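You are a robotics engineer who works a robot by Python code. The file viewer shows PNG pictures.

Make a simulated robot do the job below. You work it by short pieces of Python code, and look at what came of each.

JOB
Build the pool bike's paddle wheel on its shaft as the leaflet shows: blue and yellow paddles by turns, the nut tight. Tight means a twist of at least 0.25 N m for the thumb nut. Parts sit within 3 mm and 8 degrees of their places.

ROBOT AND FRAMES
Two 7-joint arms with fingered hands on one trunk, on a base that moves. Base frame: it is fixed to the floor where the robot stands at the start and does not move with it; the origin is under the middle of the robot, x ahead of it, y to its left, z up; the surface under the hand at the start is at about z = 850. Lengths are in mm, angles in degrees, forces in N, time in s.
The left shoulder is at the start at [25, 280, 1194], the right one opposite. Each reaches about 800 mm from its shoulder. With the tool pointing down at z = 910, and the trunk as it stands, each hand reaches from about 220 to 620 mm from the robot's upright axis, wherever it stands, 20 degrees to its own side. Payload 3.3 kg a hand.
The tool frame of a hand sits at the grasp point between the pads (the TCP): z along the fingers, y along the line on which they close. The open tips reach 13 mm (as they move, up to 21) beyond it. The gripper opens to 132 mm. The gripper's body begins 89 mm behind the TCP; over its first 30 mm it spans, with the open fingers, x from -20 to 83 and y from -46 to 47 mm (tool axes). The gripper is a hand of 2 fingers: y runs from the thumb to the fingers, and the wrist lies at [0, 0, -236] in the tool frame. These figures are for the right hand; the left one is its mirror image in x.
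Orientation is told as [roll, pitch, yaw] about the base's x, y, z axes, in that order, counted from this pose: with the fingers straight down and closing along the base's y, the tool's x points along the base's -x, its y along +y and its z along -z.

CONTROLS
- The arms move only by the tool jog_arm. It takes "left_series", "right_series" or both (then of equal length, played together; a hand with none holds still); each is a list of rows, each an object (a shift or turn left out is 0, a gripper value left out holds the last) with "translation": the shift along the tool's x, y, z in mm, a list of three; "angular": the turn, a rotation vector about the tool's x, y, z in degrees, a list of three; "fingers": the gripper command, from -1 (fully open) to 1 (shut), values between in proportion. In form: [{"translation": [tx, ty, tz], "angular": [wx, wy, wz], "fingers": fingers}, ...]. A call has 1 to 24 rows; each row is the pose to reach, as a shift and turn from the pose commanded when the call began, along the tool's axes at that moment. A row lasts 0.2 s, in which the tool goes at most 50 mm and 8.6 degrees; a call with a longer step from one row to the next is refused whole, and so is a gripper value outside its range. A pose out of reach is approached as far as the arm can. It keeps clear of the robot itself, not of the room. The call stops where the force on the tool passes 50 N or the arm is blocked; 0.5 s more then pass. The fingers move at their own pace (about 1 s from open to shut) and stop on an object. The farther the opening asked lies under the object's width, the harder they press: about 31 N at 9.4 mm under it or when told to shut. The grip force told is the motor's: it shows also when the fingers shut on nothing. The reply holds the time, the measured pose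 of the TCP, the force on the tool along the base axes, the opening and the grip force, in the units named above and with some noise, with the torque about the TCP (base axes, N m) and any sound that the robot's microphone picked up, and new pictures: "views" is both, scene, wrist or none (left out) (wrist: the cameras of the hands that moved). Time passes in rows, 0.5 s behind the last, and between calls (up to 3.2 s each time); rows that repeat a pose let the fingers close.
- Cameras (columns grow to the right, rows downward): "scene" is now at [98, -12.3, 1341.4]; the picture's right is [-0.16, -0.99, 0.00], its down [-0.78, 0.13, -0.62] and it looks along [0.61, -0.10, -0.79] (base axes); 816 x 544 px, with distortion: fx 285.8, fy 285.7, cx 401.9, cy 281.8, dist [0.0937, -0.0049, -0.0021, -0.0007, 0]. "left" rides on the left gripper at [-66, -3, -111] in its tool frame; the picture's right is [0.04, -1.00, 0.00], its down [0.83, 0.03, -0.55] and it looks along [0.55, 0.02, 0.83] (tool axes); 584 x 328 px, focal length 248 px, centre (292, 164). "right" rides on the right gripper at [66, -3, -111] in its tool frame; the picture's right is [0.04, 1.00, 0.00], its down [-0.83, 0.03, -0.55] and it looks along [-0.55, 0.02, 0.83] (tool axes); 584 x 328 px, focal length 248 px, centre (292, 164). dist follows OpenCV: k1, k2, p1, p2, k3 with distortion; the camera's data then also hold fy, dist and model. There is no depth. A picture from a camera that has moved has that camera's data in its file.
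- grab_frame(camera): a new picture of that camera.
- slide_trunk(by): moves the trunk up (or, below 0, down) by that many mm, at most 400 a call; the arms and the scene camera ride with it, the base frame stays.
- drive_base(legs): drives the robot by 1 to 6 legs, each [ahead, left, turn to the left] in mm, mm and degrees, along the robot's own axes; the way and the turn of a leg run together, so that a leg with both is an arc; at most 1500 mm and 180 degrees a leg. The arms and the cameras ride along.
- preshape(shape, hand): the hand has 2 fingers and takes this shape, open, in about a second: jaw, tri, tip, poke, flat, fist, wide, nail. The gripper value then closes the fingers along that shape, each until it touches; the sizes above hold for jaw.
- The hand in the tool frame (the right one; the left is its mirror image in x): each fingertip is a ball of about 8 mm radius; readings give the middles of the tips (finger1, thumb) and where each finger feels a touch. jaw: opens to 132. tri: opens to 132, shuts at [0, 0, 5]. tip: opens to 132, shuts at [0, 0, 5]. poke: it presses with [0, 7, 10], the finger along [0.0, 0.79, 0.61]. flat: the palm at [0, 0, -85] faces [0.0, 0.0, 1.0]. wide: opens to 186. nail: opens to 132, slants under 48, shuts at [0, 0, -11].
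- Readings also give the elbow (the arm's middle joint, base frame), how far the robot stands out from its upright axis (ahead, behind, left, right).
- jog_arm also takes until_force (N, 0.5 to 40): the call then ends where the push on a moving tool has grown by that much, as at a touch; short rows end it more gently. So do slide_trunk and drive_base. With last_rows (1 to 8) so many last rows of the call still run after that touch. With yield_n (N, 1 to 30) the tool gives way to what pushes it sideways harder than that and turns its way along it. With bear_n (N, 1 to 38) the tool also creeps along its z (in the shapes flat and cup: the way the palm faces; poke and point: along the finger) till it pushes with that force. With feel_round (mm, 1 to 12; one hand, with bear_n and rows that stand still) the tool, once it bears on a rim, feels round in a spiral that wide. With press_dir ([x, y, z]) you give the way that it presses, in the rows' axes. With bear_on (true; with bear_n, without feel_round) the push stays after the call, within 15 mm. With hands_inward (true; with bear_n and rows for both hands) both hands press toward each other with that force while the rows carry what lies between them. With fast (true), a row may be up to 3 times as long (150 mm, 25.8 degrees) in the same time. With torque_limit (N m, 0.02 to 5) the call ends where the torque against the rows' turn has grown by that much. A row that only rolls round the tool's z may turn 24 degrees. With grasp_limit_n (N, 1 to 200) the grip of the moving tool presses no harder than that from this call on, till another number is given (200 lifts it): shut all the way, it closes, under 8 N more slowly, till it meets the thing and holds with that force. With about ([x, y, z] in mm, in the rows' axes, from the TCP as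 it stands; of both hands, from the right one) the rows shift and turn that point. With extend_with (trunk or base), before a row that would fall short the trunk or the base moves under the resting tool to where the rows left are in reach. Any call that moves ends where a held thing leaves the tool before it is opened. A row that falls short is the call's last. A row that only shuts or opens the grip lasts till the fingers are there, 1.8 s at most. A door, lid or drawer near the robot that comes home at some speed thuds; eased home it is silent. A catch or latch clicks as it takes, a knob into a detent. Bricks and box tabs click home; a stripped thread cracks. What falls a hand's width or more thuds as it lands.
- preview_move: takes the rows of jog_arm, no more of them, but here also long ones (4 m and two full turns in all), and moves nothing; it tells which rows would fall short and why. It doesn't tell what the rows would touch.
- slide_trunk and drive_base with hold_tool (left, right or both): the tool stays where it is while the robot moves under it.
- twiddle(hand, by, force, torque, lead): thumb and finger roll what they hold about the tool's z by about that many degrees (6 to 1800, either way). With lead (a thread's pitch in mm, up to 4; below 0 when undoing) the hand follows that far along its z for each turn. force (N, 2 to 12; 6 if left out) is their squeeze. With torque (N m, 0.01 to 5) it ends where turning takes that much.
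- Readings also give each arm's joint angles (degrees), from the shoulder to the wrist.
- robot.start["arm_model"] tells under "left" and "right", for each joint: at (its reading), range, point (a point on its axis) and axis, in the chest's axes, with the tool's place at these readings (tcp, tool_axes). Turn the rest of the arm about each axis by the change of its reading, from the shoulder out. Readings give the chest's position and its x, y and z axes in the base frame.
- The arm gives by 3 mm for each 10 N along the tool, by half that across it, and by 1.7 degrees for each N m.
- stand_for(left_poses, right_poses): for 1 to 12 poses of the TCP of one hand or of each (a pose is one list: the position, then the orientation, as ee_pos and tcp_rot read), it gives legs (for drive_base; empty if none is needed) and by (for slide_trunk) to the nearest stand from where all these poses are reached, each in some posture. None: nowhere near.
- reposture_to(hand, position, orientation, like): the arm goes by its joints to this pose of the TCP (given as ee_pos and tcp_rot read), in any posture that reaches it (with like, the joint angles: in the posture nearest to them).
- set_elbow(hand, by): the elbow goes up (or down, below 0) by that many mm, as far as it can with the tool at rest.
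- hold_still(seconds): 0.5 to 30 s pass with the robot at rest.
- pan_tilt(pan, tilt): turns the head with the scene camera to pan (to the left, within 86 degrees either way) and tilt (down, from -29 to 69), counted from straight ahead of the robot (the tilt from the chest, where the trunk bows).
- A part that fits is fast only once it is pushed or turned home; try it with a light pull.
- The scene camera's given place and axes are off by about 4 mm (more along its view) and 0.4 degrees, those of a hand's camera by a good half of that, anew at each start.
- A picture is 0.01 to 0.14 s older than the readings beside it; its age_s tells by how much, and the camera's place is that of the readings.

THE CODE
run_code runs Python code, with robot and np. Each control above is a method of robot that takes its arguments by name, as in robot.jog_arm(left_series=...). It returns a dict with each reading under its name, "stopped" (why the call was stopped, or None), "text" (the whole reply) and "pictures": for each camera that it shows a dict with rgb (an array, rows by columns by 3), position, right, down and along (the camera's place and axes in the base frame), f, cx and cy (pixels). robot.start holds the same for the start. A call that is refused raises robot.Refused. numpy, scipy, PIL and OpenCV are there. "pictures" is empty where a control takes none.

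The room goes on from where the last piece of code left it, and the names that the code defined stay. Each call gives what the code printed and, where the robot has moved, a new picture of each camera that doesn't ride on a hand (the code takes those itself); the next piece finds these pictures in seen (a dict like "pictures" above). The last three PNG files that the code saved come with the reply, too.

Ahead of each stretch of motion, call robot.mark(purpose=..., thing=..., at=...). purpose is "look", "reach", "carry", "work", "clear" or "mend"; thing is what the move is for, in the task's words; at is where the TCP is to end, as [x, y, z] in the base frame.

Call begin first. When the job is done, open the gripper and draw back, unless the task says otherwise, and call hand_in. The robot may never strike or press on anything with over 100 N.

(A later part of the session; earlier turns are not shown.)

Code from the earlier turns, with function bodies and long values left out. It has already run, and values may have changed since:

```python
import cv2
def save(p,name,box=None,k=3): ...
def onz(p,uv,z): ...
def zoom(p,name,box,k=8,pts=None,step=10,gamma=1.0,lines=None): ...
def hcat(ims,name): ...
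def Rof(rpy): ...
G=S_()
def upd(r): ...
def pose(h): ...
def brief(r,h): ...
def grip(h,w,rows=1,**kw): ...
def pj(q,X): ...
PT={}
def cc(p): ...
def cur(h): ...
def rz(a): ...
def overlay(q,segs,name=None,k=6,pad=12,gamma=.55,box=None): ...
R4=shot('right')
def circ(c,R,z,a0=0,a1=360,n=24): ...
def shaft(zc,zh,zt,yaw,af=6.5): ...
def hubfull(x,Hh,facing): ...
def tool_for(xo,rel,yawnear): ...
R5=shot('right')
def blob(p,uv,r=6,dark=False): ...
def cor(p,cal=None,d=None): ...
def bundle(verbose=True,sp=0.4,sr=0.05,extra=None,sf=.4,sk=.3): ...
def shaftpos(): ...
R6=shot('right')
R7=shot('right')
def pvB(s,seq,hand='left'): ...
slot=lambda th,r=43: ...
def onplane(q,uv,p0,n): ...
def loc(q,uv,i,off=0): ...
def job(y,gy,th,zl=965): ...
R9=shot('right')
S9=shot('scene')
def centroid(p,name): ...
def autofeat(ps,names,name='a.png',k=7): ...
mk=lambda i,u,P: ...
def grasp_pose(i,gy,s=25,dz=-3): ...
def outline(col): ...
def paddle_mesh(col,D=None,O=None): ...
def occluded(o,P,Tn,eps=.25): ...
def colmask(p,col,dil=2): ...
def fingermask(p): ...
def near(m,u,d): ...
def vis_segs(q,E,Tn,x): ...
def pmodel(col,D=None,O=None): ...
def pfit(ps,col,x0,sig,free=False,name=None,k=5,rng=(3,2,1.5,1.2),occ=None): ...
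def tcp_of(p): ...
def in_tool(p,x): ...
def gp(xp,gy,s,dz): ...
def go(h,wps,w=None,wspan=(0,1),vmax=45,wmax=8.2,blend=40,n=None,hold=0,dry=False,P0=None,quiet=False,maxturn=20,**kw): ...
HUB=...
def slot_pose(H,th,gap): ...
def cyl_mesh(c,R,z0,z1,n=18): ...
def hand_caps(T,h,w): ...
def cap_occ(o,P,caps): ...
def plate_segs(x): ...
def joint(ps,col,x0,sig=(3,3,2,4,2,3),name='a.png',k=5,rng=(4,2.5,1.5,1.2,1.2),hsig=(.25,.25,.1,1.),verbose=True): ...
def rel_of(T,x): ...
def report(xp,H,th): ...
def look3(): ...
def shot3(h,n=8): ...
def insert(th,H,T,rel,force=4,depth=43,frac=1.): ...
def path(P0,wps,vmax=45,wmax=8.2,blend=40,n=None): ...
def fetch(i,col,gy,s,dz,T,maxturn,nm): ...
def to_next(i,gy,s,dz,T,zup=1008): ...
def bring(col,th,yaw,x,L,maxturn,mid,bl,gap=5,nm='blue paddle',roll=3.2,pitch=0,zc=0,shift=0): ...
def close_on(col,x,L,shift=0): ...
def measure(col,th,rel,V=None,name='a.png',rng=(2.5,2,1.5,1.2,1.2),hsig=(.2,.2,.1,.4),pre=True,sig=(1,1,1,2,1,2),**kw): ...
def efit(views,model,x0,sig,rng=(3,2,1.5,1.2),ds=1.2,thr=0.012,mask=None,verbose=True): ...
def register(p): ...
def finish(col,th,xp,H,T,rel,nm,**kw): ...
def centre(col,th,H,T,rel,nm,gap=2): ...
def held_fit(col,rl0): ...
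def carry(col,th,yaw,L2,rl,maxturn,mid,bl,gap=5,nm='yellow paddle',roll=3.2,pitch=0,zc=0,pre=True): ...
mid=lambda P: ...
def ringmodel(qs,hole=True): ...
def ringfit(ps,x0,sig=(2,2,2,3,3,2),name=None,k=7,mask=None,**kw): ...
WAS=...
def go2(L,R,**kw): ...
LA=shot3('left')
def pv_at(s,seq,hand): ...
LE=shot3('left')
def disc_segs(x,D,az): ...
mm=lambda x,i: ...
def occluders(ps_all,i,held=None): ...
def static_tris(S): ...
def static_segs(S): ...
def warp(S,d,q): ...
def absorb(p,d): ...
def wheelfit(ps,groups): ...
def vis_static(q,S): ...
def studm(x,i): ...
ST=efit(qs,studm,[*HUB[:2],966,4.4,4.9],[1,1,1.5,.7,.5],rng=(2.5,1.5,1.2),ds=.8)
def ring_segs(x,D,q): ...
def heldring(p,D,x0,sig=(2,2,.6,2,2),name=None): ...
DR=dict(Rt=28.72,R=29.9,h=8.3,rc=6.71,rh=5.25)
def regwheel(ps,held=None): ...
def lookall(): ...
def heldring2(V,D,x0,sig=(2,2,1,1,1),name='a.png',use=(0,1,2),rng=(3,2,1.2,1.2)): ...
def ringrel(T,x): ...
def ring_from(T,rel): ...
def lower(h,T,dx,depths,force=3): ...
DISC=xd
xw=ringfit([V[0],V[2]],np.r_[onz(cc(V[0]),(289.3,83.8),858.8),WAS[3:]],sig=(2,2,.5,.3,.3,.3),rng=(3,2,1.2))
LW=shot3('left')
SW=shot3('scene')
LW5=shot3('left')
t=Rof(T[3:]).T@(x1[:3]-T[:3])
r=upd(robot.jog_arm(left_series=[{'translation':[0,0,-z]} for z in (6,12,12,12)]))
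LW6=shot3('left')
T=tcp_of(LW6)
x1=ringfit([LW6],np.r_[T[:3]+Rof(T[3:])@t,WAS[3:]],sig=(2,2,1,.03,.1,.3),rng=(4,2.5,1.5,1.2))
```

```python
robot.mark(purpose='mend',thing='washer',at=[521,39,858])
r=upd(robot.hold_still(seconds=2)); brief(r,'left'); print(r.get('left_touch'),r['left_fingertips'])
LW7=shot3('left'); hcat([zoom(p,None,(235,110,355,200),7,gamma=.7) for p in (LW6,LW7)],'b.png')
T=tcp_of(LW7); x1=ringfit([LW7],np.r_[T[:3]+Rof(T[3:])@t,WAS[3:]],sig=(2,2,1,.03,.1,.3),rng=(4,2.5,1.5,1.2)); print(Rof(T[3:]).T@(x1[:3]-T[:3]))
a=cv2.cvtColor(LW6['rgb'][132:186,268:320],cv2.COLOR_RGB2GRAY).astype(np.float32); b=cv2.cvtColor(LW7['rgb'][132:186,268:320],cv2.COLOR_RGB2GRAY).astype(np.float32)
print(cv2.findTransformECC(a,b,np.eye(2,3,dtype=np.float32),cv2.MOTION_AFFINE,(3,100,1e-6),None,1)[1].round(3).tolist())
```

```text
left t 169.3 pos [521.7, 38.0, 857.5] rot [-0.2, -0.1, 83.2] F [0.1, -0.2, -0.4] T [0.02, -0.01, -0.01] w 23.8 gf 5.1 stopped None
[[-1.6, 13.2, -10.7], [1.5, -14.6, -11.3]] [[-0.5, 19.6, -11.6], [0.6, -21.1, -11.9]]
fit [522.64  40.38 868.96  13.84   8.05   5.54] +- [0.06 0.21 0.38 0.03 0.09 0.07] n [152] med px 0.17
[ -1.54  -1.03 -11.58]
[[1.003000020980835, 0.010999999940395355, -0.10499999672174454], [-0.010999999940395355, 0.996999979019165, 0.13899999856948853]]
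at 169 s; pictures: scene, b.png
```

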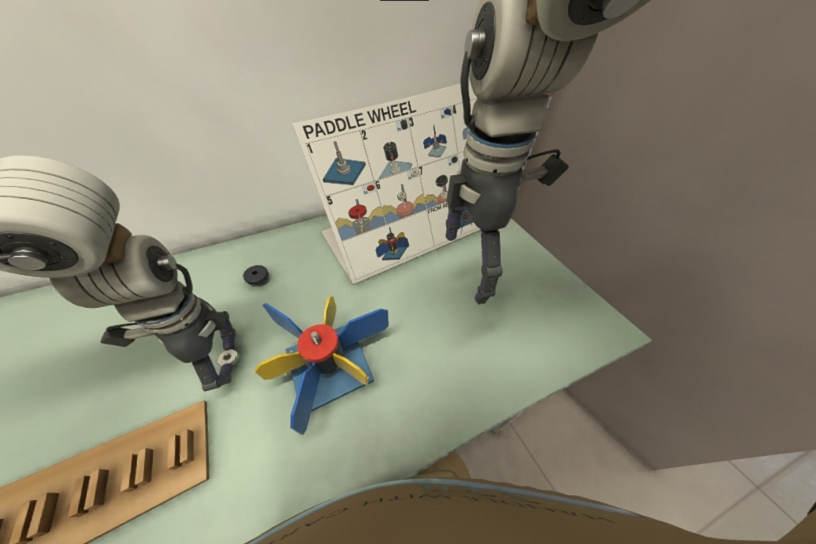

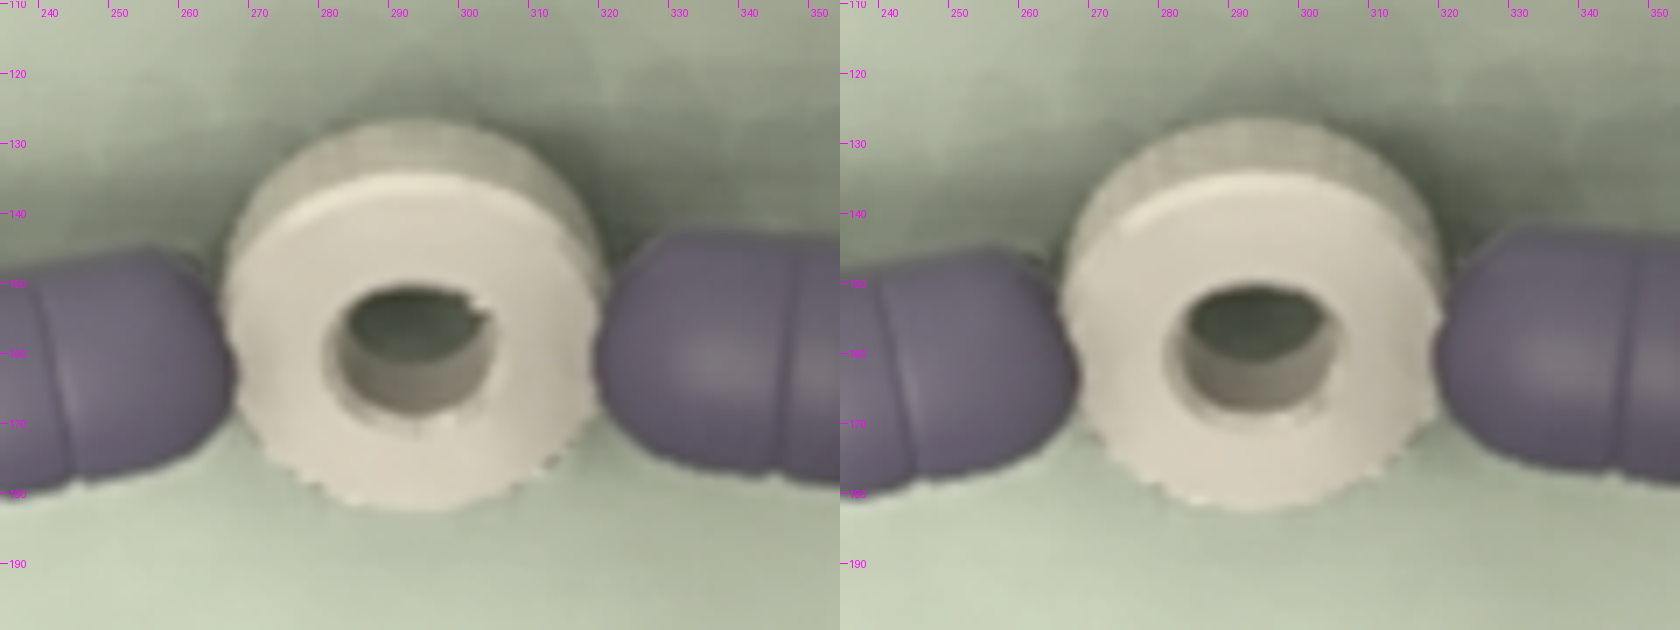

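```python
relW=(np.array([-1.5,-1.,-11.6]),Rof([0,0,0]).T); DW=dict(Rt=13.84,R=13.9,h=8.3,rc=5.55,rh=5.3)
def hand_caps(T,h,w):
    o=w/2.; sx=-1 if h=='left' else 1; C=[]; nail=G.last.get(h+'_shape')=='nail' and w<48
    for s in (1,-1):
        pts=[(0,s*(8+o),5),(0,s*(23+o*.8),-12),(0,s*(39+o*.6),-42),(0,s*33,-92)]
        if nail: pts=[(0,s*(8+o),-11.5),(0,s*(31+o),-15),(0,s*(52+o*.7),-45),(0,s*33,-92)]
        C+=[(pts[0],pts[1],9),(pts[1],pts[2],12.5),(pts[2],pts[3],15)]
    body=[((0,0,-125),(0,0,-300),48),((sx*30,0,-135),(sx*70,-3,-120),26)]
    R=Rof(T[3:]); f=lambda L:[(T[:3]+R@np.array(a),T[:3]+R@np.array(b),r) for a,b,r in L]
    return f(C),f(body)
hov=tool_for([ST[0],ST[1],ST[2]+DW['h']+4,0,0,93.5],relW,93.5); print(hov)
wps=[[T[0],T[1],985,0,0,85],hov+[0,0,18,0,0,0],hov]
assert go('left',wps,P0=T,blend=[(40,45),(35,9)],dry=True)
robot.mark(purpose='carry',thing='washer',at=list(hov[:3]))
r=go('left',wps,P0=T,blend=[(40,45),(35,9)],vmax=20,hold=2); print(r.get('left_touch'))
V=lookall(); save(V[0],'b.png',k=2)
if not r['stopped']:
    regwheel(V,held=([*ST[:2],979],15,9)); T=tcp_of(V[0])
    xw=heldring2(V,DW,ring_from(T,relW),sig=(2,2,1,3,3)); print('washer - stud',xw[:3]-ST[:3]); relW=ringrel(T,xw); print(relW[0])
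```

```text
[ 446.12 -110.51  967.04    0.      0.     93.5 ]
12 rows; every row is in reach
left t 173.8 pos [444.6, -109.7, 968.9] rot [0.1, 0.4, 93.4] F [0.5, -0.5, -0.2] T [0.0, -0.01, -0.02] w 24.2 gf 4.7 stopped None
   | left joints allow a turn about the tool's z of: [210.0, -140.0]
[[-1.6, 11.8, -11.2], [1.0, -15.0, -10.2]]
left shift [ 0.58 -0.36  0.48  0.09  0.08  0.03] n 527 med 0.27
right shift [ 0.44 -0.77  0.54 -0.    0.01 -0.  ] n 649 med 0.18
scene shift [-2.27  0.04 -1.87  0.01  0.03 -0.04] n 722 med 0.15
fit [ 445.8  -108.17  979.62    0.45    3.71] +- [0.06 0.07 0.09 0.47 0.67] n [122, 130, 15] med px 0.29
washer - stud [-1.23  0.78 13.28]
[ -1.11  -1.57 -11.04]
at 174 s; pictures: scene, b.png, a.png
```

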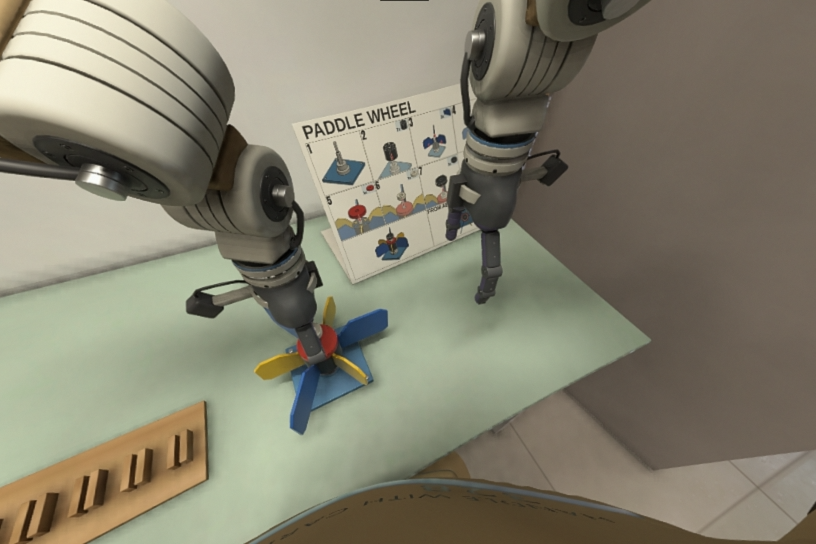

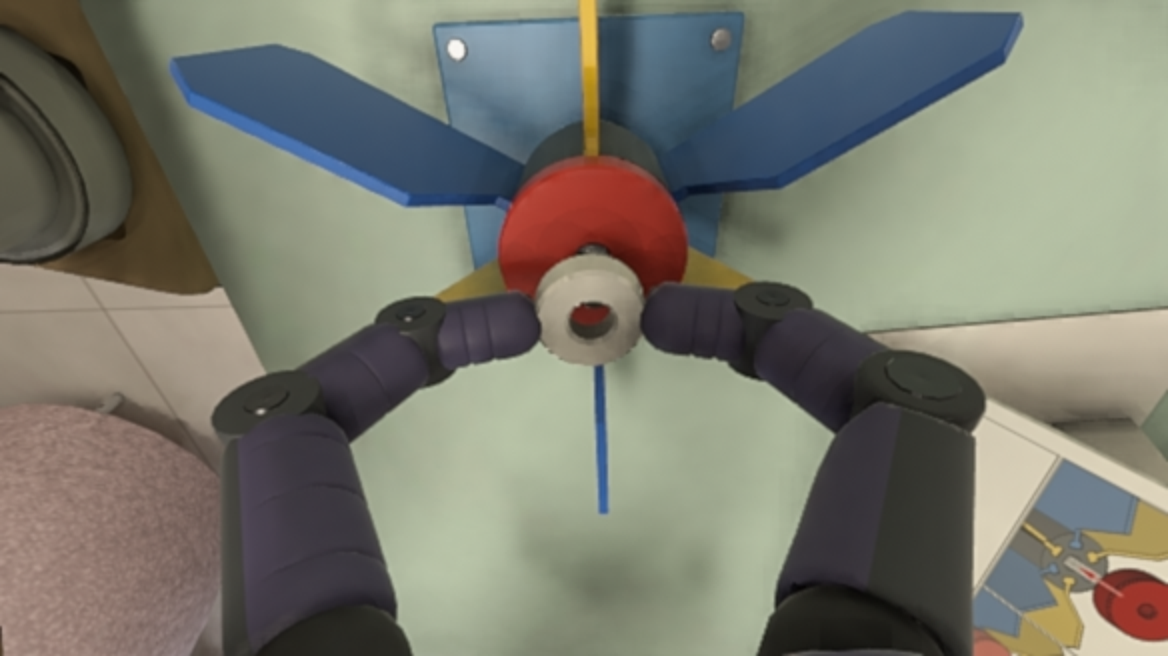

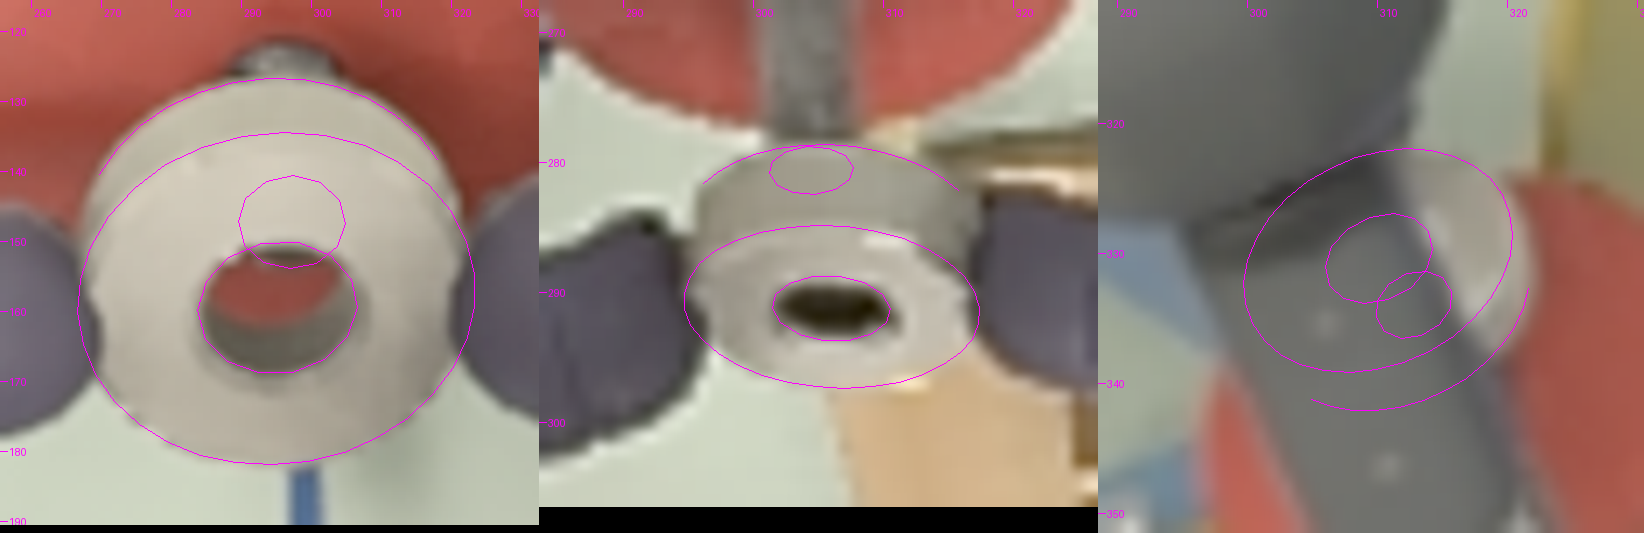

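```python
tgt=tool_for([ST[0],ST[1],ST[2]+DW['h']+1.5,0,0,93.5],relW,93.5); print(T,tgt)
robot.mark(purpose='carry',thing='washer',at=list(tgt[:3]))
r=go('left',[tgt],P0=T,vmax=4,wmax=3,hold=1); print(r.get('left_touch'))
V=lookall(); regwheel(V,held=([*ST[:2],976],15,9)); T=tcp_of(V[0])
xw=heldring2(V,DW,ring_from(T,relW),sig=(2,2,1,3,3),name='c.png'); relW=ringrel(T,xw); print(relW[0])
def botoff(x,h): return x[:3]-h*np.array([np.sin(np.radians(x[4])),-np.sin(np.radians(x[3])),1])-ST[:3]
e=botoff(xw,DW['h']); print('hole bottom - tip',e)
if np.abs(e[:2]).max()<1.2 and not r['stopped']:
    robot.mark(purpose='carry',thing='washer',at=[T[0],T[1],T[2]-23])
    D_=e[2]+ST[2]-DISC[2]
    r=lower('left',T,-e[:2]*.85,[1,2.5,4.5,7,10,14,18,D_-3,D_-1.5,D_,D_+1.5,D_+3],force=2)
    V=lookall(); regwheel(V,held=([*ST[:2],953],15,9)); T=tcp_of(V[0])
    xw=heldring2(V,DW,ring_from(T,relW),sig=(2,2,1,3,3)); print('washer',xw,'bottom over disc',xw[2]-DW['h']-DISC[2])
```

```text
[ 444.26 -109.47  968.6     0.2     0.47   93.34] [ 446.22 -110.33  965.05   -3.48    1.13   93.46]
left t 174.8 pos [448.6, -110.3, 964.4] rot [-3.3, 0.8, 93.4] F [0.1, 0.9, 0.7] T [-0.01, 0.04, 0.03] w 22.7 gf 5.2 stopped None
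   | left joints allow a turn about the tool's z of: [220.0, -130.0]
[[-0.7, 13.4, -10.9], [1.0, -14.5, -10.2]]
left shift [ 0.41 -0.41  0.83  0.08  0.04  0.1 ] n 550 med 0.26
right shift [ 0.35 -0.95  0.66  0.    0.01 -0.01] n 644 med 0.17
scene shift [-2.18 -0.05 -1.84  0.01  0.03 -0.04] n 689 med 0.14
fit [ 447.13 -109.29  975.77   -0.76   -0.98] +- [0.07 0.06 0.09 0.45 0.66] n [114, 117, 23] med px 0.23
[ -1.    -1.05 -10.17]
hole bottom - tip [ 0.24 -0.45  1.13]
left t 177.4 pos [446.9, -109.8, 942.5] rot [-3.2, 0.8, 93.4] F [0.3, 0.0, 1.0] T [0.03, 0.02, -0.01] w 22.9 gf 5.1 stopped stopped in row 11 (left hand): the force on the tool changed by as much as was asked; the commanded pose now lies on the row's line, as far along as the tool got
   | left joints allow a turn about the tool's z of: [220.0, -130.0]
   | stopped in row 11 (left hand): the force on the tool changed by as much as was asked; the commanded pose now lies on the row's line, as far along as the tool got
left shift [ 0.29 -0.47  0.21  0.14  0.02  0.02] n 549 med 0.27
right shift [ 0.44 -0.97  0.72  0.01  0.01 -0.01] n 614 med 0.12
scene shift [-2.2   0.01 -1.84  0.01  0.03 -0.05] n 636 med 0.14
fit [ 446.75 -109.23  953.4    -2.96    2.28] +- [0.07 0.07 0.11 0.49 0.82] n [100, 103, 29] med px 0.22
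washer [ 446.75 -109.23  953.4    -2.96    2.28] bottom over disc 0.5006591278115593
at 177 s; pictures: scene, c.png, a.png
```

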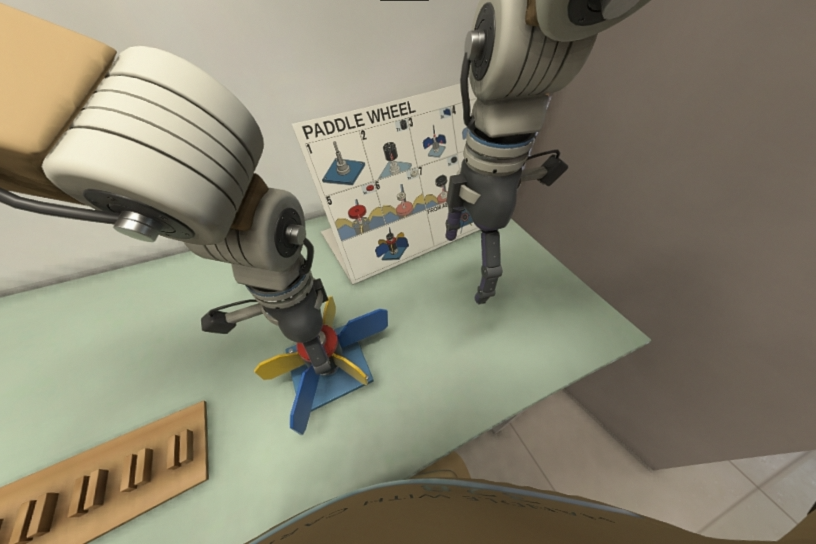

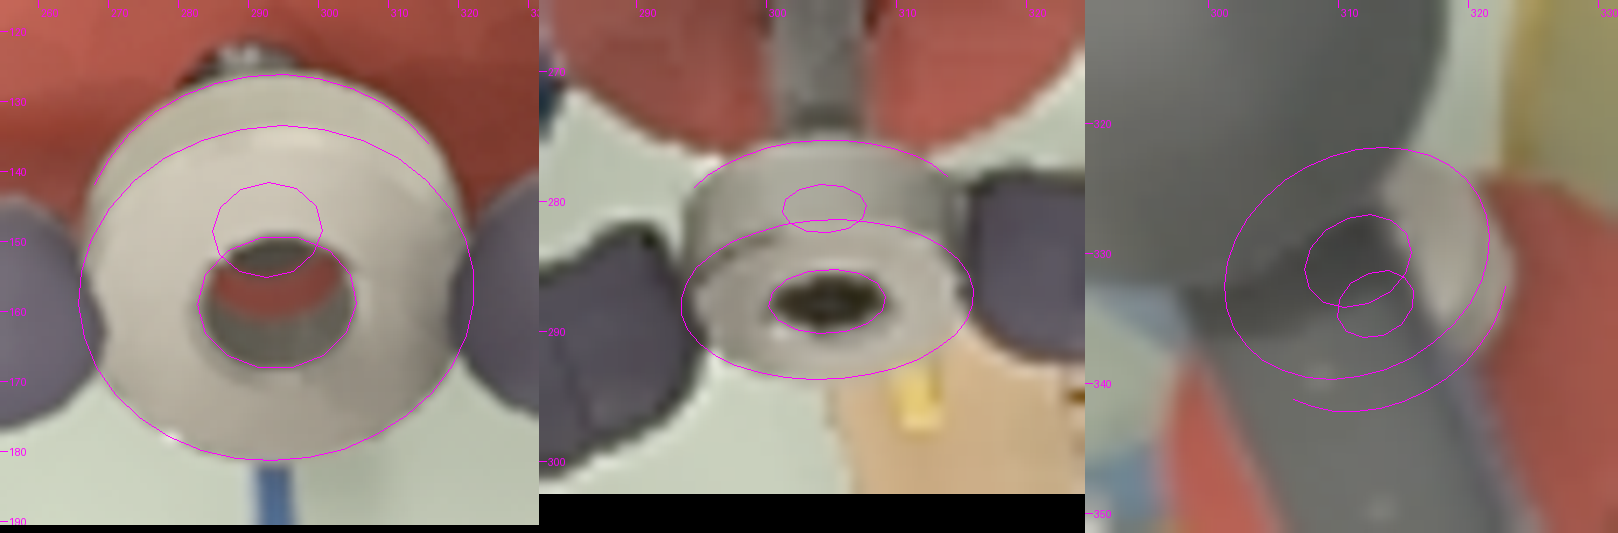

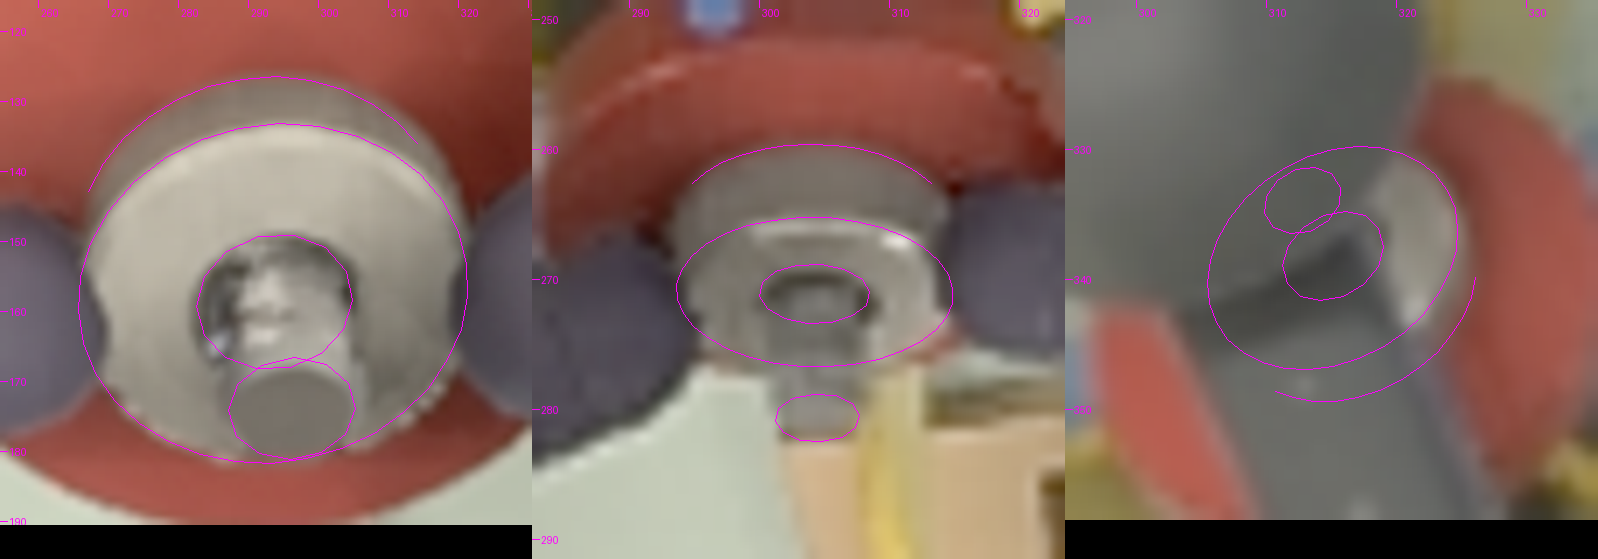

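```python
TW=T.copy()
def nutm_f(qs):
    def m(x,i):  # cx,cy,ztop,Rtop,R,hhead,rh
        o=qs[i]['position']; az=np.degrees(np.arctan2(o[1]-G.c[1],o[0]-G.c[0]))
        return np.concatenate([circ(x,x[3],x[2],n=32),circ(x,x[4],x[2]-x[5],az-70,az+70,12),circ(x,x[6],x[2],n=12)])
    return m
ps=[R4,R5,R6,R9,LA,LE,V[1],S9]; qs=[cc(p) for p in ps]; G.c=PT['nut'][:2]
NUT=efit(qs,nutm_f(qs),[*PT['nut'],19.5,20.5,13,4.2],[2,2,2,2,2,4,2],rng=(3,2,1.5,1.2),ds=1)
hcat([overlay(q,np.concatenate([nutm_f(qs)(NUT,i),circ(NUT,13,851.3)]),k=7,gamma=.45,pad=5) for i,q in enumerate(qs) if i in(1,2,4,5)],'a.png')
zoom(R7,'b.png',(270,150,316,226),14,gamma=.8,pts=[pj(cc(R7),[ST[0]-4.9*np.cos(np.radians(33)),ST[1]-4.9*np.sin(np.radians(33)),z])[0]+[12,0] for z in range(936,967,2)])
zoom(V[1],'c.png',(150,250,200,285),16,gamma=.45)
```

```text
fit [692.81 -18.42 870.76  23.02  22.21  10.81   2.41] +- [0.09 0.05 0.07 0.04 0.18 0.23 0.15] n [187, 180, 187, 181, 177, 140, 170, 193] med px 0.19
at 177 s; pictures: a.png, b.png, c.png
```

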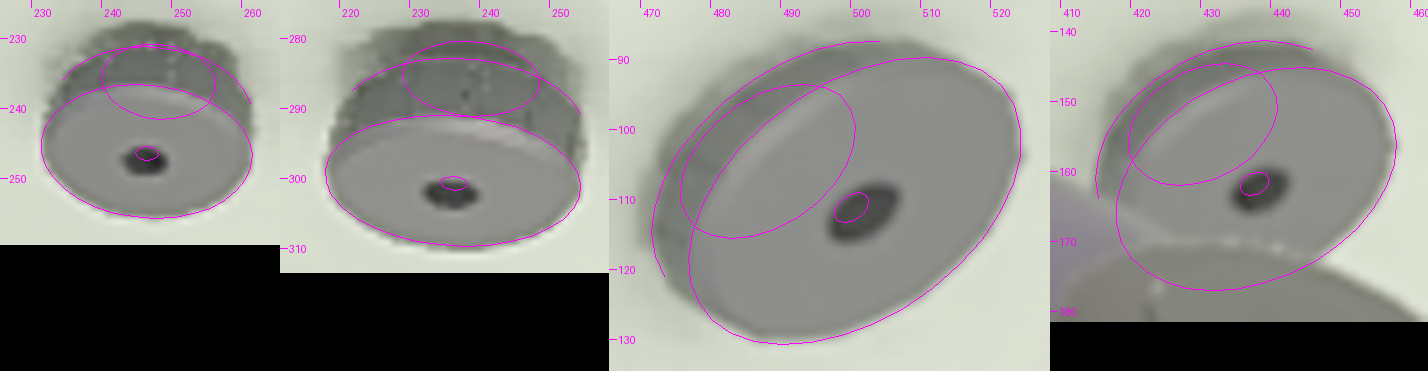

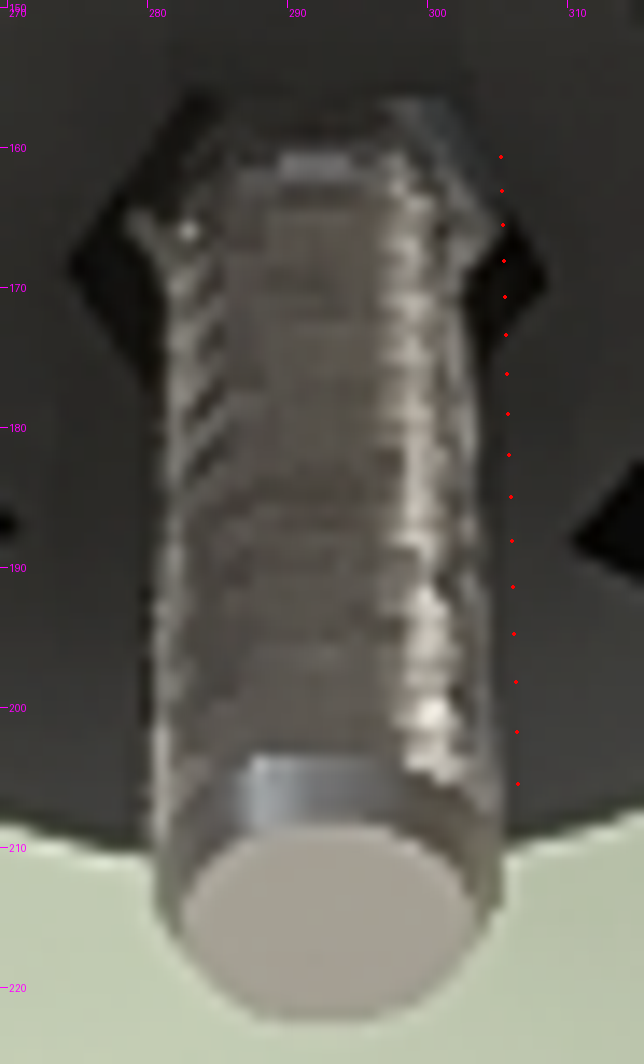

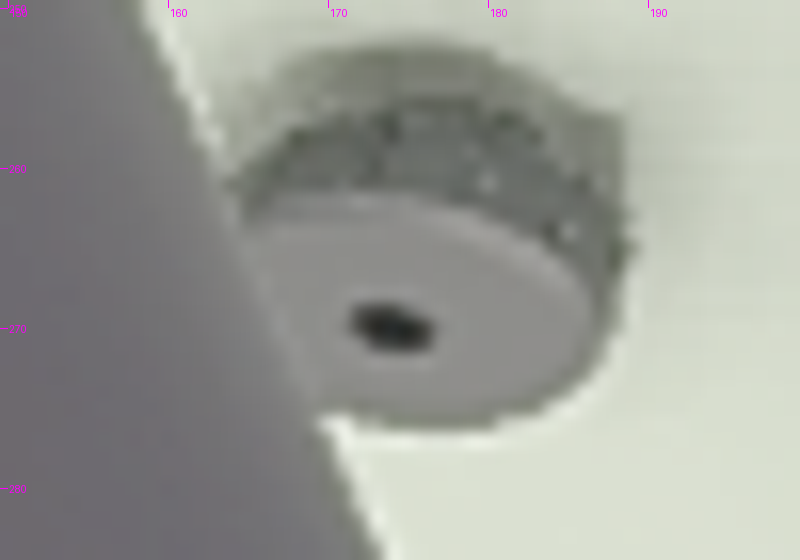

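```python
print(pose('left'), cur('left'), G.yaw, G.f)
print(NUT, ST, PT['nut'])
```

```text
[ 446.9 -109.8  942.5   -3.2    0.8   93.4] [ 447.42 -110.84  942.6    -3.2     0.8    93.37] {'left': np.float64(93.4), 'right': np.float64(80.20000000000002)} {'left': 1.0, 'right': np.float64(-0.5909090909090908)}
[692.81 -18.42 870.76  23.02  22.21  10.81   2.41] [ 447.03 -108.95  966.34    4.05    4.95] [693.11 -18.57 872.71]
at 177 s; pictures: none, as the robot has not moved
```

```python
print(G.last['left_fingertips'], G.last['left_grip_width'], G.last['left_wrist_force'], DW, DR, DISC, HUB)
print([k for k in G.last])
V=lookall()
save(V[0],'a.png',k=2); save(V[1],'b.png',k=2); save(V[2],'c.png',k=1.5)
```

```text
[[0.1, 19.4, -10.5], [1.0, -20.8, -11.1]] 22.9 [0.3, 0.0, 1.0] {'Rt': 13.84, 'R': 13.9, 'h': 8.3, 'rc': 5.55, 'rh': 5.3} {'Rt': 28.72, 'R': 29.9, 'h': 8.3, 'rc': 6.71, 'rh': 5.25} [ 446.83 -109.55  944.6     0.35    0.04] [ 447.05 -109.05  935.3     0.05    0.06   33.6     1.  ]
['stopped', 'text', 'clock', 'left_ee_pos', 'left_tcp_rot', 'left_wrist_force', 'left_torque', 'left_grip_width', 'left_grasp_force', 'left_shape', 'left_fingertips', 'left_joint angles', 'left_elbow', 'right_ee_pos', 'right_tcp_rot', 'right_wrist_force', 'right_torque', 'right_grip_width', 'right_grasp_force', 'right_shape', 'right_fingertips', 'right_joint angles', 'right_elbow', 'trunk travel left (down, up)', 'robot x, y, heading', 'stands out', 'chest position', 'chest axes', 'head pan, tilt', 'pictures', 'arm_model', "right joints allow a turn about the tool's z of", 'left_mean force', 'right_mean force', 'right_touch', 'stopped in row 13 (right hand)', "left joints allow a turn about the tool's z of", 'left_touch', 'left hand out of reach, approached as far as the arm can', 'stopped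 in row 13 (left hand)', 'stopped in row 6 (right hand)', 'stopped in row 11 (right hand)', 'stopped in row 6 (left hand)', 'stopped in row 11 (left hand)']
at 177 s; pictures: a.png, b.png, c.png
```

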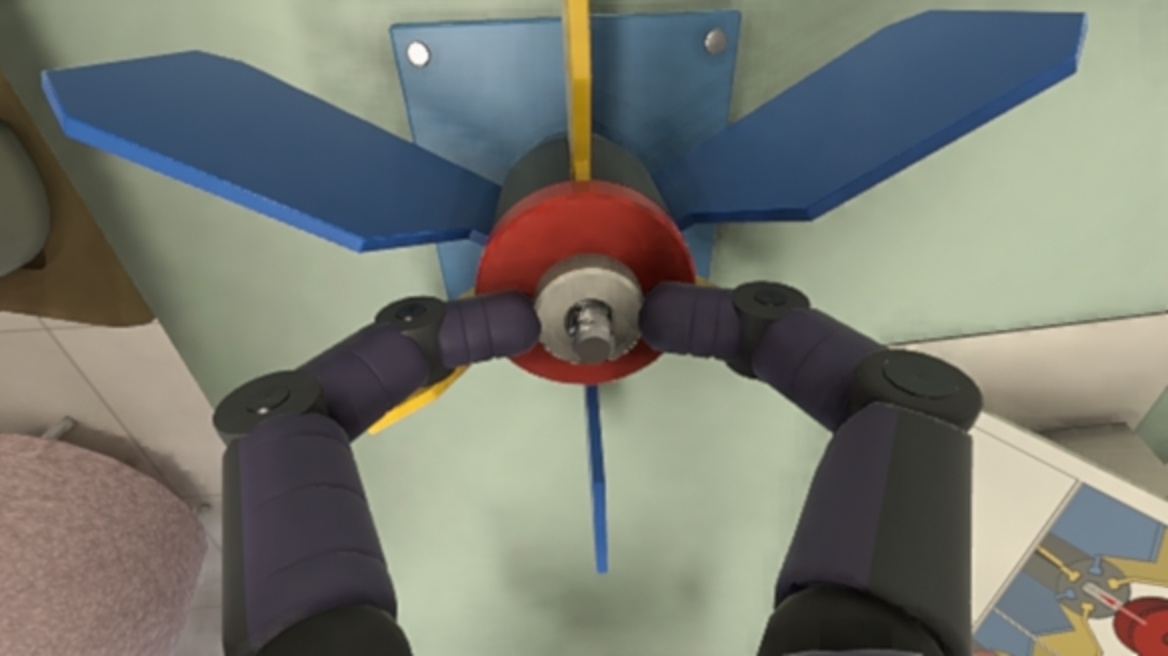

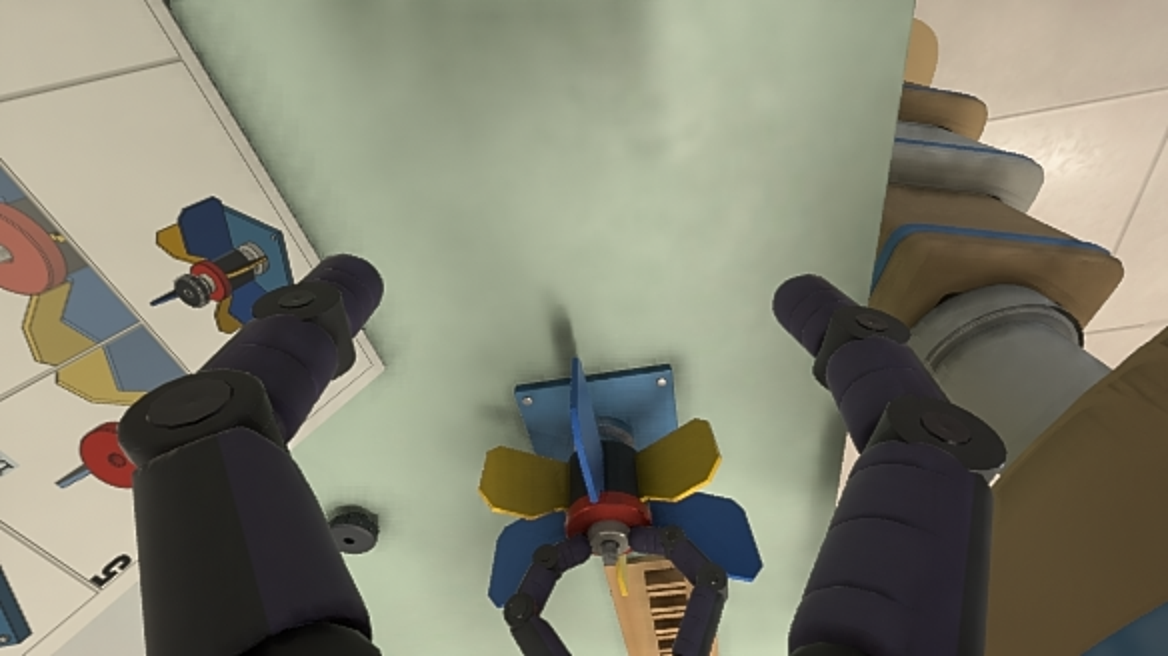

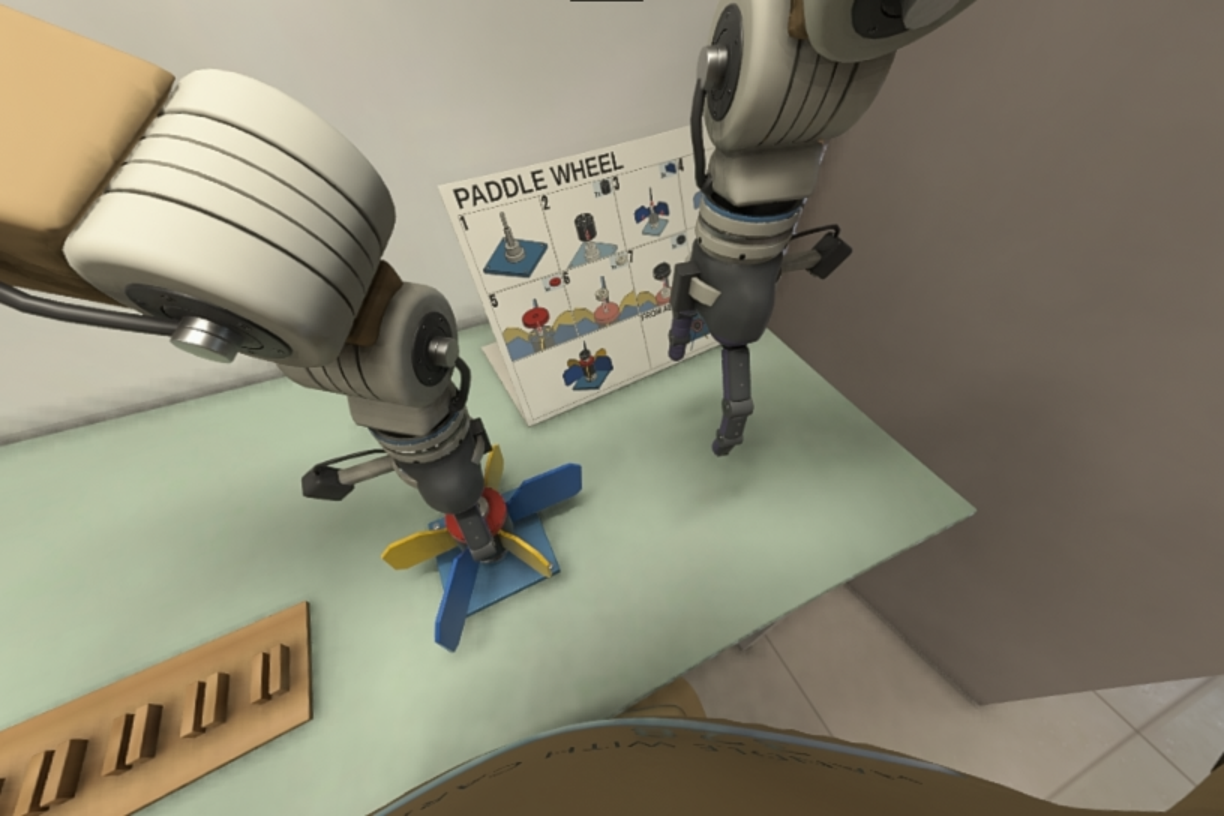

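```python
for l in G.log:
    if l.get('left_shape') not in (None,'jaw'):
        print(l['clock'],l['left_shape'],l['left_grip_width'],l['left_fingertips'],l['left_ee_pos'],l['left_grasp_force'])
print('jaw')
seenw=set()
for l in G.log:
    if l.get('left_shape')=='jaw' and round(l['left_grip_width']/8) not in seenw:
        seenw.add(round(l['left_grip_width']/8)); print(l['left_grip_width'],l['left_fingertips'])
q=cc(V[2])
for uv in [(0,295),(150,258),(326,217)]: print(onz(q,uv,851.5))
print(G.last['left_joint angles'])
```

```text
159.4 nail 122.6 [[0.7, 72.3, 6.0], [-0.3, -71.7, 6.1]] [522.7, 31.9, 955.4] 0.1
161.6 nail 44.2 [[0.2, 27.0, -11.0], [-0.6, -34.1, -6.0]] [521.3, 38.3, 885.2] 0.0
162.8 nail 36.5 [[-0.2, 26.3, -10.2], [0.0, -27.3, -11.0]] [519.0, 38.3, 857.0] 0.1
164.4 nail 36.5 [[-0.2, 26.3, -10.2], [0.0, -27.3, -11.0]] [520.7, 38.7, 848.1] 0.0
166.1 nail 26.3 [[0.0, 19.6, -11.6], [0.0, -21.6, -12.8]] [521.3, 39.8, 845.8] 4.8
167.3 nail 24.6 [[-0.5, 19.6, -11.6], [0.6, -21.1, -11.9]] [521.7, 38.0, 857.6] 4.7
169.3 nail 23.8 [[-0.5, 19.6, -11.6], [0.6, -21.1, -11.9]] [521.7, 38.0, 857.5] 5.1
173.8 nail 24.2 [[-0.2, 17.7, -12.3], [1.0, -21.6, -12.2]] [444.6, -109.7, 968.9] 4.7
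174.8 nail 22.7 [[0.1, 19.4, -10.5], [1.0, -20.8, -11.1]] [448.6, -110.3, 964.4] 5.2
177.4 nail 22.9 [[0.1, 19.4, -10.5], [1.0, -20.8, -11.1]] [446.9, -109.8, 942.5] 5.1
jaw
132.1 [[-0.3, 74.5, 5.0], [0.6, -74.5, 5.0]]
18.3 [[-0.5, 16.9, 4.7], [0.1, -17.6, 4.7]]
2.0 [[0.1, 6.6, 3.9], [0.2, -7.0, 3.1]]
37.1 [[0.8, 27.8, 5.9], [0.1, -28.0, 4.6]]
24.2 [[-0.2, 17.6, 2.8], [-0.6, -18.8, 5.2]]
[822.13 395.38 851.5 ]
[836.33 177.55 851.5 ]
[ 839.52 -199.82  851.5 ]
[119.1, 3.3, -107.4, 114.6, -65.8, 15.5, 37.7]
at 177 s; pictures: none, as the robot has not moved
```

```python
P0=np.array([446.9,-109.8,942.5,-3.2,.8,93.4])
wpsN=[[447,-109.8,988,-1.5,.4,93.4],[590,-57,984,0,0,93.4],[692.9,-18.5,915,0,0,93.4]]
print(go('left',wpsN,P0=P0,blend=[(18,40),(50,50)],dry=True))
print(path(P0,wpsN,blend=[(18,40),(50,50)]).round(1))
```

```text
12 rows; every row is in reach
True
[[ 446.9 -109.8  953.9   -2.8    0.7   93.4]
 [ 448.5 -109.2  976.6   -1.9    0.5   93.4]
 [ 484.5  -96.   987.    -1.1    0.3   93.4]
 [ 526.3  -80.5  985.8   -0.7    0.2   93.4]
 [ 568.   -65.1  982.7   -0.3    0.1   93.4]
 [ 607.9  -50.3  969.8   -0.     0.    93.4]
 [ 639.8  -38.4  950.6    0.     0.    93.4]
 [ 660.5  -30.6  936.7    0.     0.    93.4]
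 [ 674.1  -25.5  927.6    0.     0.    93.4]
 [ 683.1  -22.2  921.6    0.     0.    93.4]
 [ 689.   -20.   917.6    0.     0.    93.4]
 [ 692.9  -18.5  915.     0.     0.    93.4]]
at 177 s; pictures: scene
```

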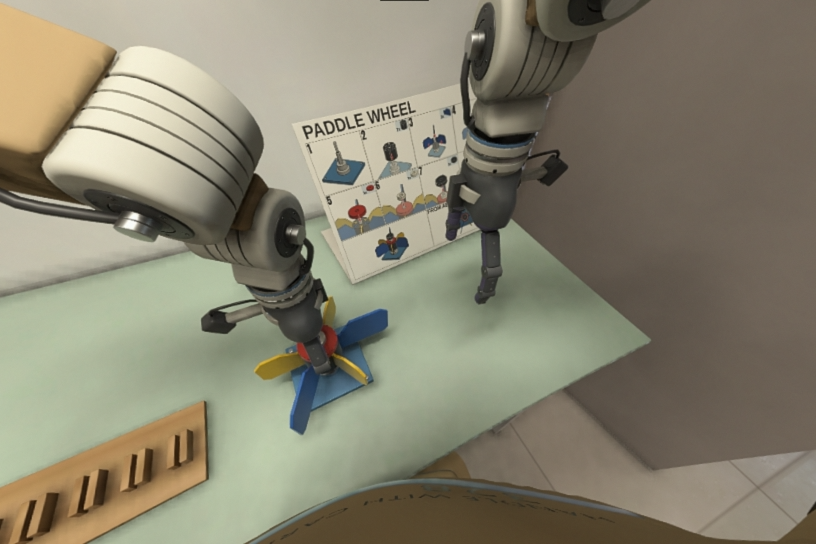

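```python
robot.mark(purpose='clear',thing='washer',at=[447,-109.8,988])
r=grip('left',38,grasp_limit_n=200)
print(r['left_fingertips'])
if r['left_grip_width']>31 and not r['stopped']:
    robot.mark(purpose='reach',thing='thumb nut',at=[692.9,-18.5,870.5])
    r=go('left',wpsN,P0=P0,blend=[(18,40),(50,50)])
    if not r['stopped']:
        r=upd(robot.preshape(shape='tip',hand='left')); G.f['left']=-1; brief(r,'left'); print(r['left_fingertips'])
V=lookall()
save(V[0],'a.png',k=2); save(V[1],'b.png',k=2)
```

```text
left t 178.7 pos [447.1, -109.7, 942.8] rot [-3.2, 0.8, 93.4] F [0.9, -0.1, 1.6] T [-0.01, 0.03, 0.01] w 40.9 gf 0.0 stopped None
   | left joints allow a turn about the tool's z of: [220.0, -130.0]
[[-0.5, 28.9, -12.6], [-0.4, -28.7, -11.6]]
left t 181.6 pos [695.2, -20.7, 916.0] rot [-0.4, -0.1, 93.3] F [0.7, 0.8, 0.9] T [0.02, -0.01, 0.03] w 38.8 gf 0.0 stopped None
   | left joints allow a turn about the tool's z of: [150.0, -220.0]
left t 182.5 pos [695.1, -20.4, 915.9] rot [-0.5, -0.1, 93.5] F [0.0, 1.3, 0.7] T [0.02, 0.01, -0.01] w 125.9 gf 0.0 stopped None
[[-0.5, 72.9, 4.6], [-0.2, -73.2, 5.4]]
at 183 s; pictures: scene, a.png, b.png
```

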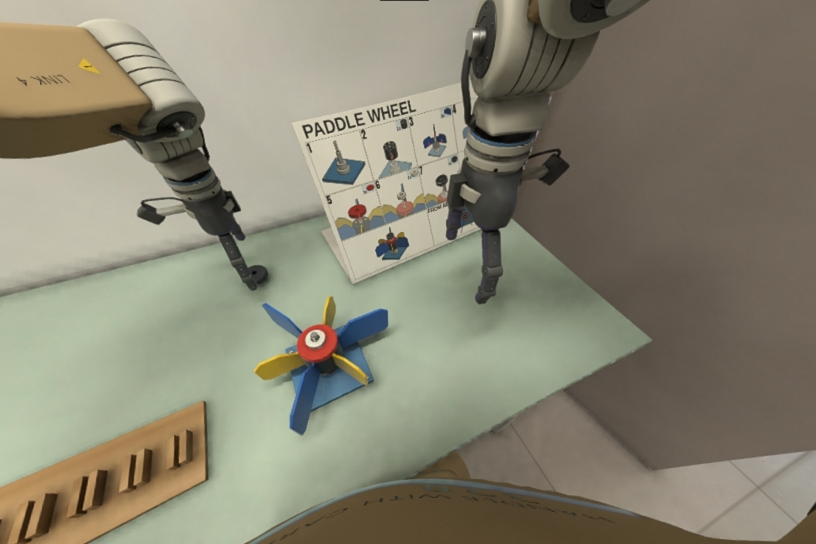

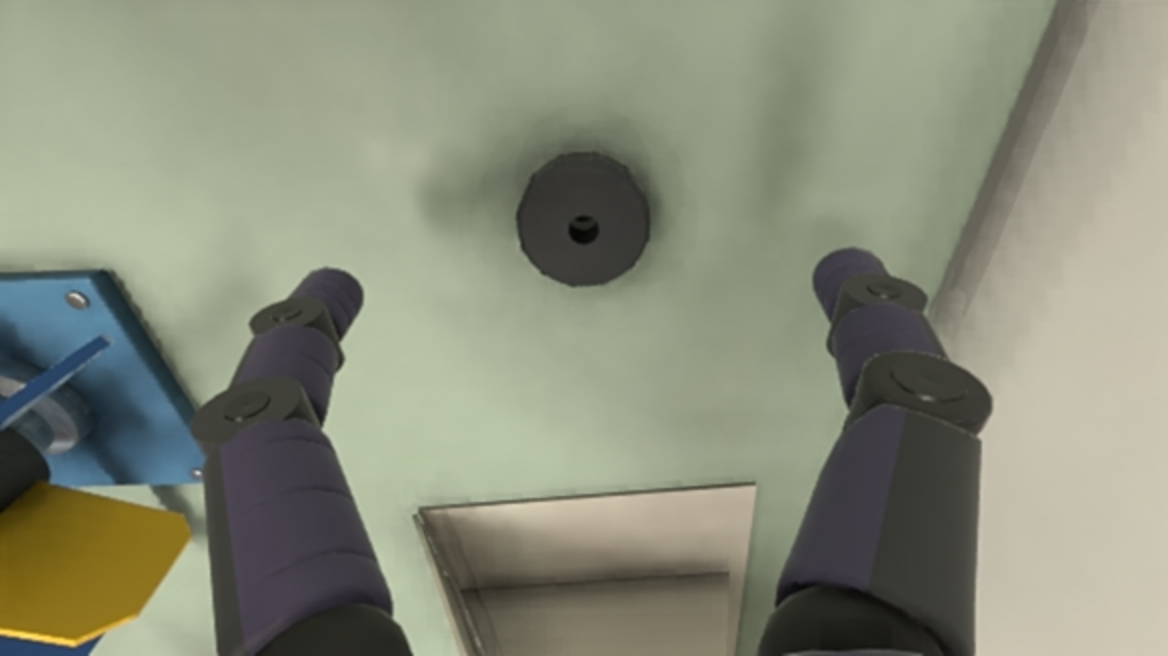

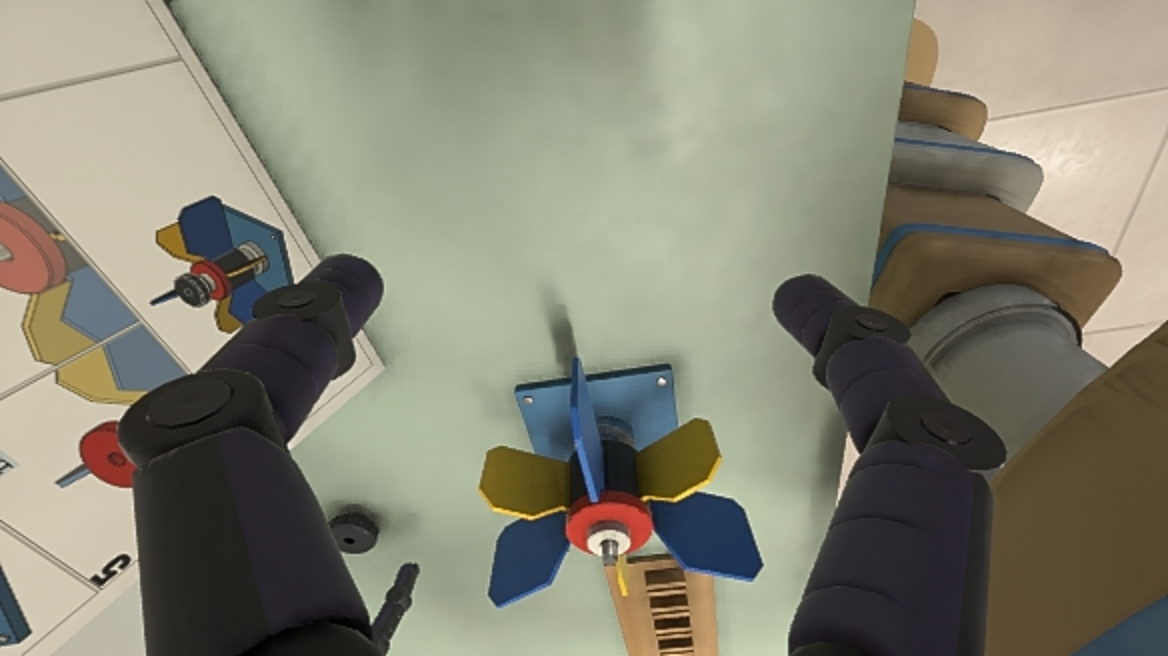

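```python
VN=V
print(pose('left'),cur('left'))
zoom(V[0],'a.png',(245,62,340,157),9,gamma=.5)
zoom(V[1],'b.png',(155,243,200,288),18,gamma=.5)
```

```text
[695.1 -20.4 915.9  -0.5  -0.1  93.5] [693.25 -19.26 918.57  -0.45  -0.19  93.36]
at 183 s; pictures: a.png, b.png
```

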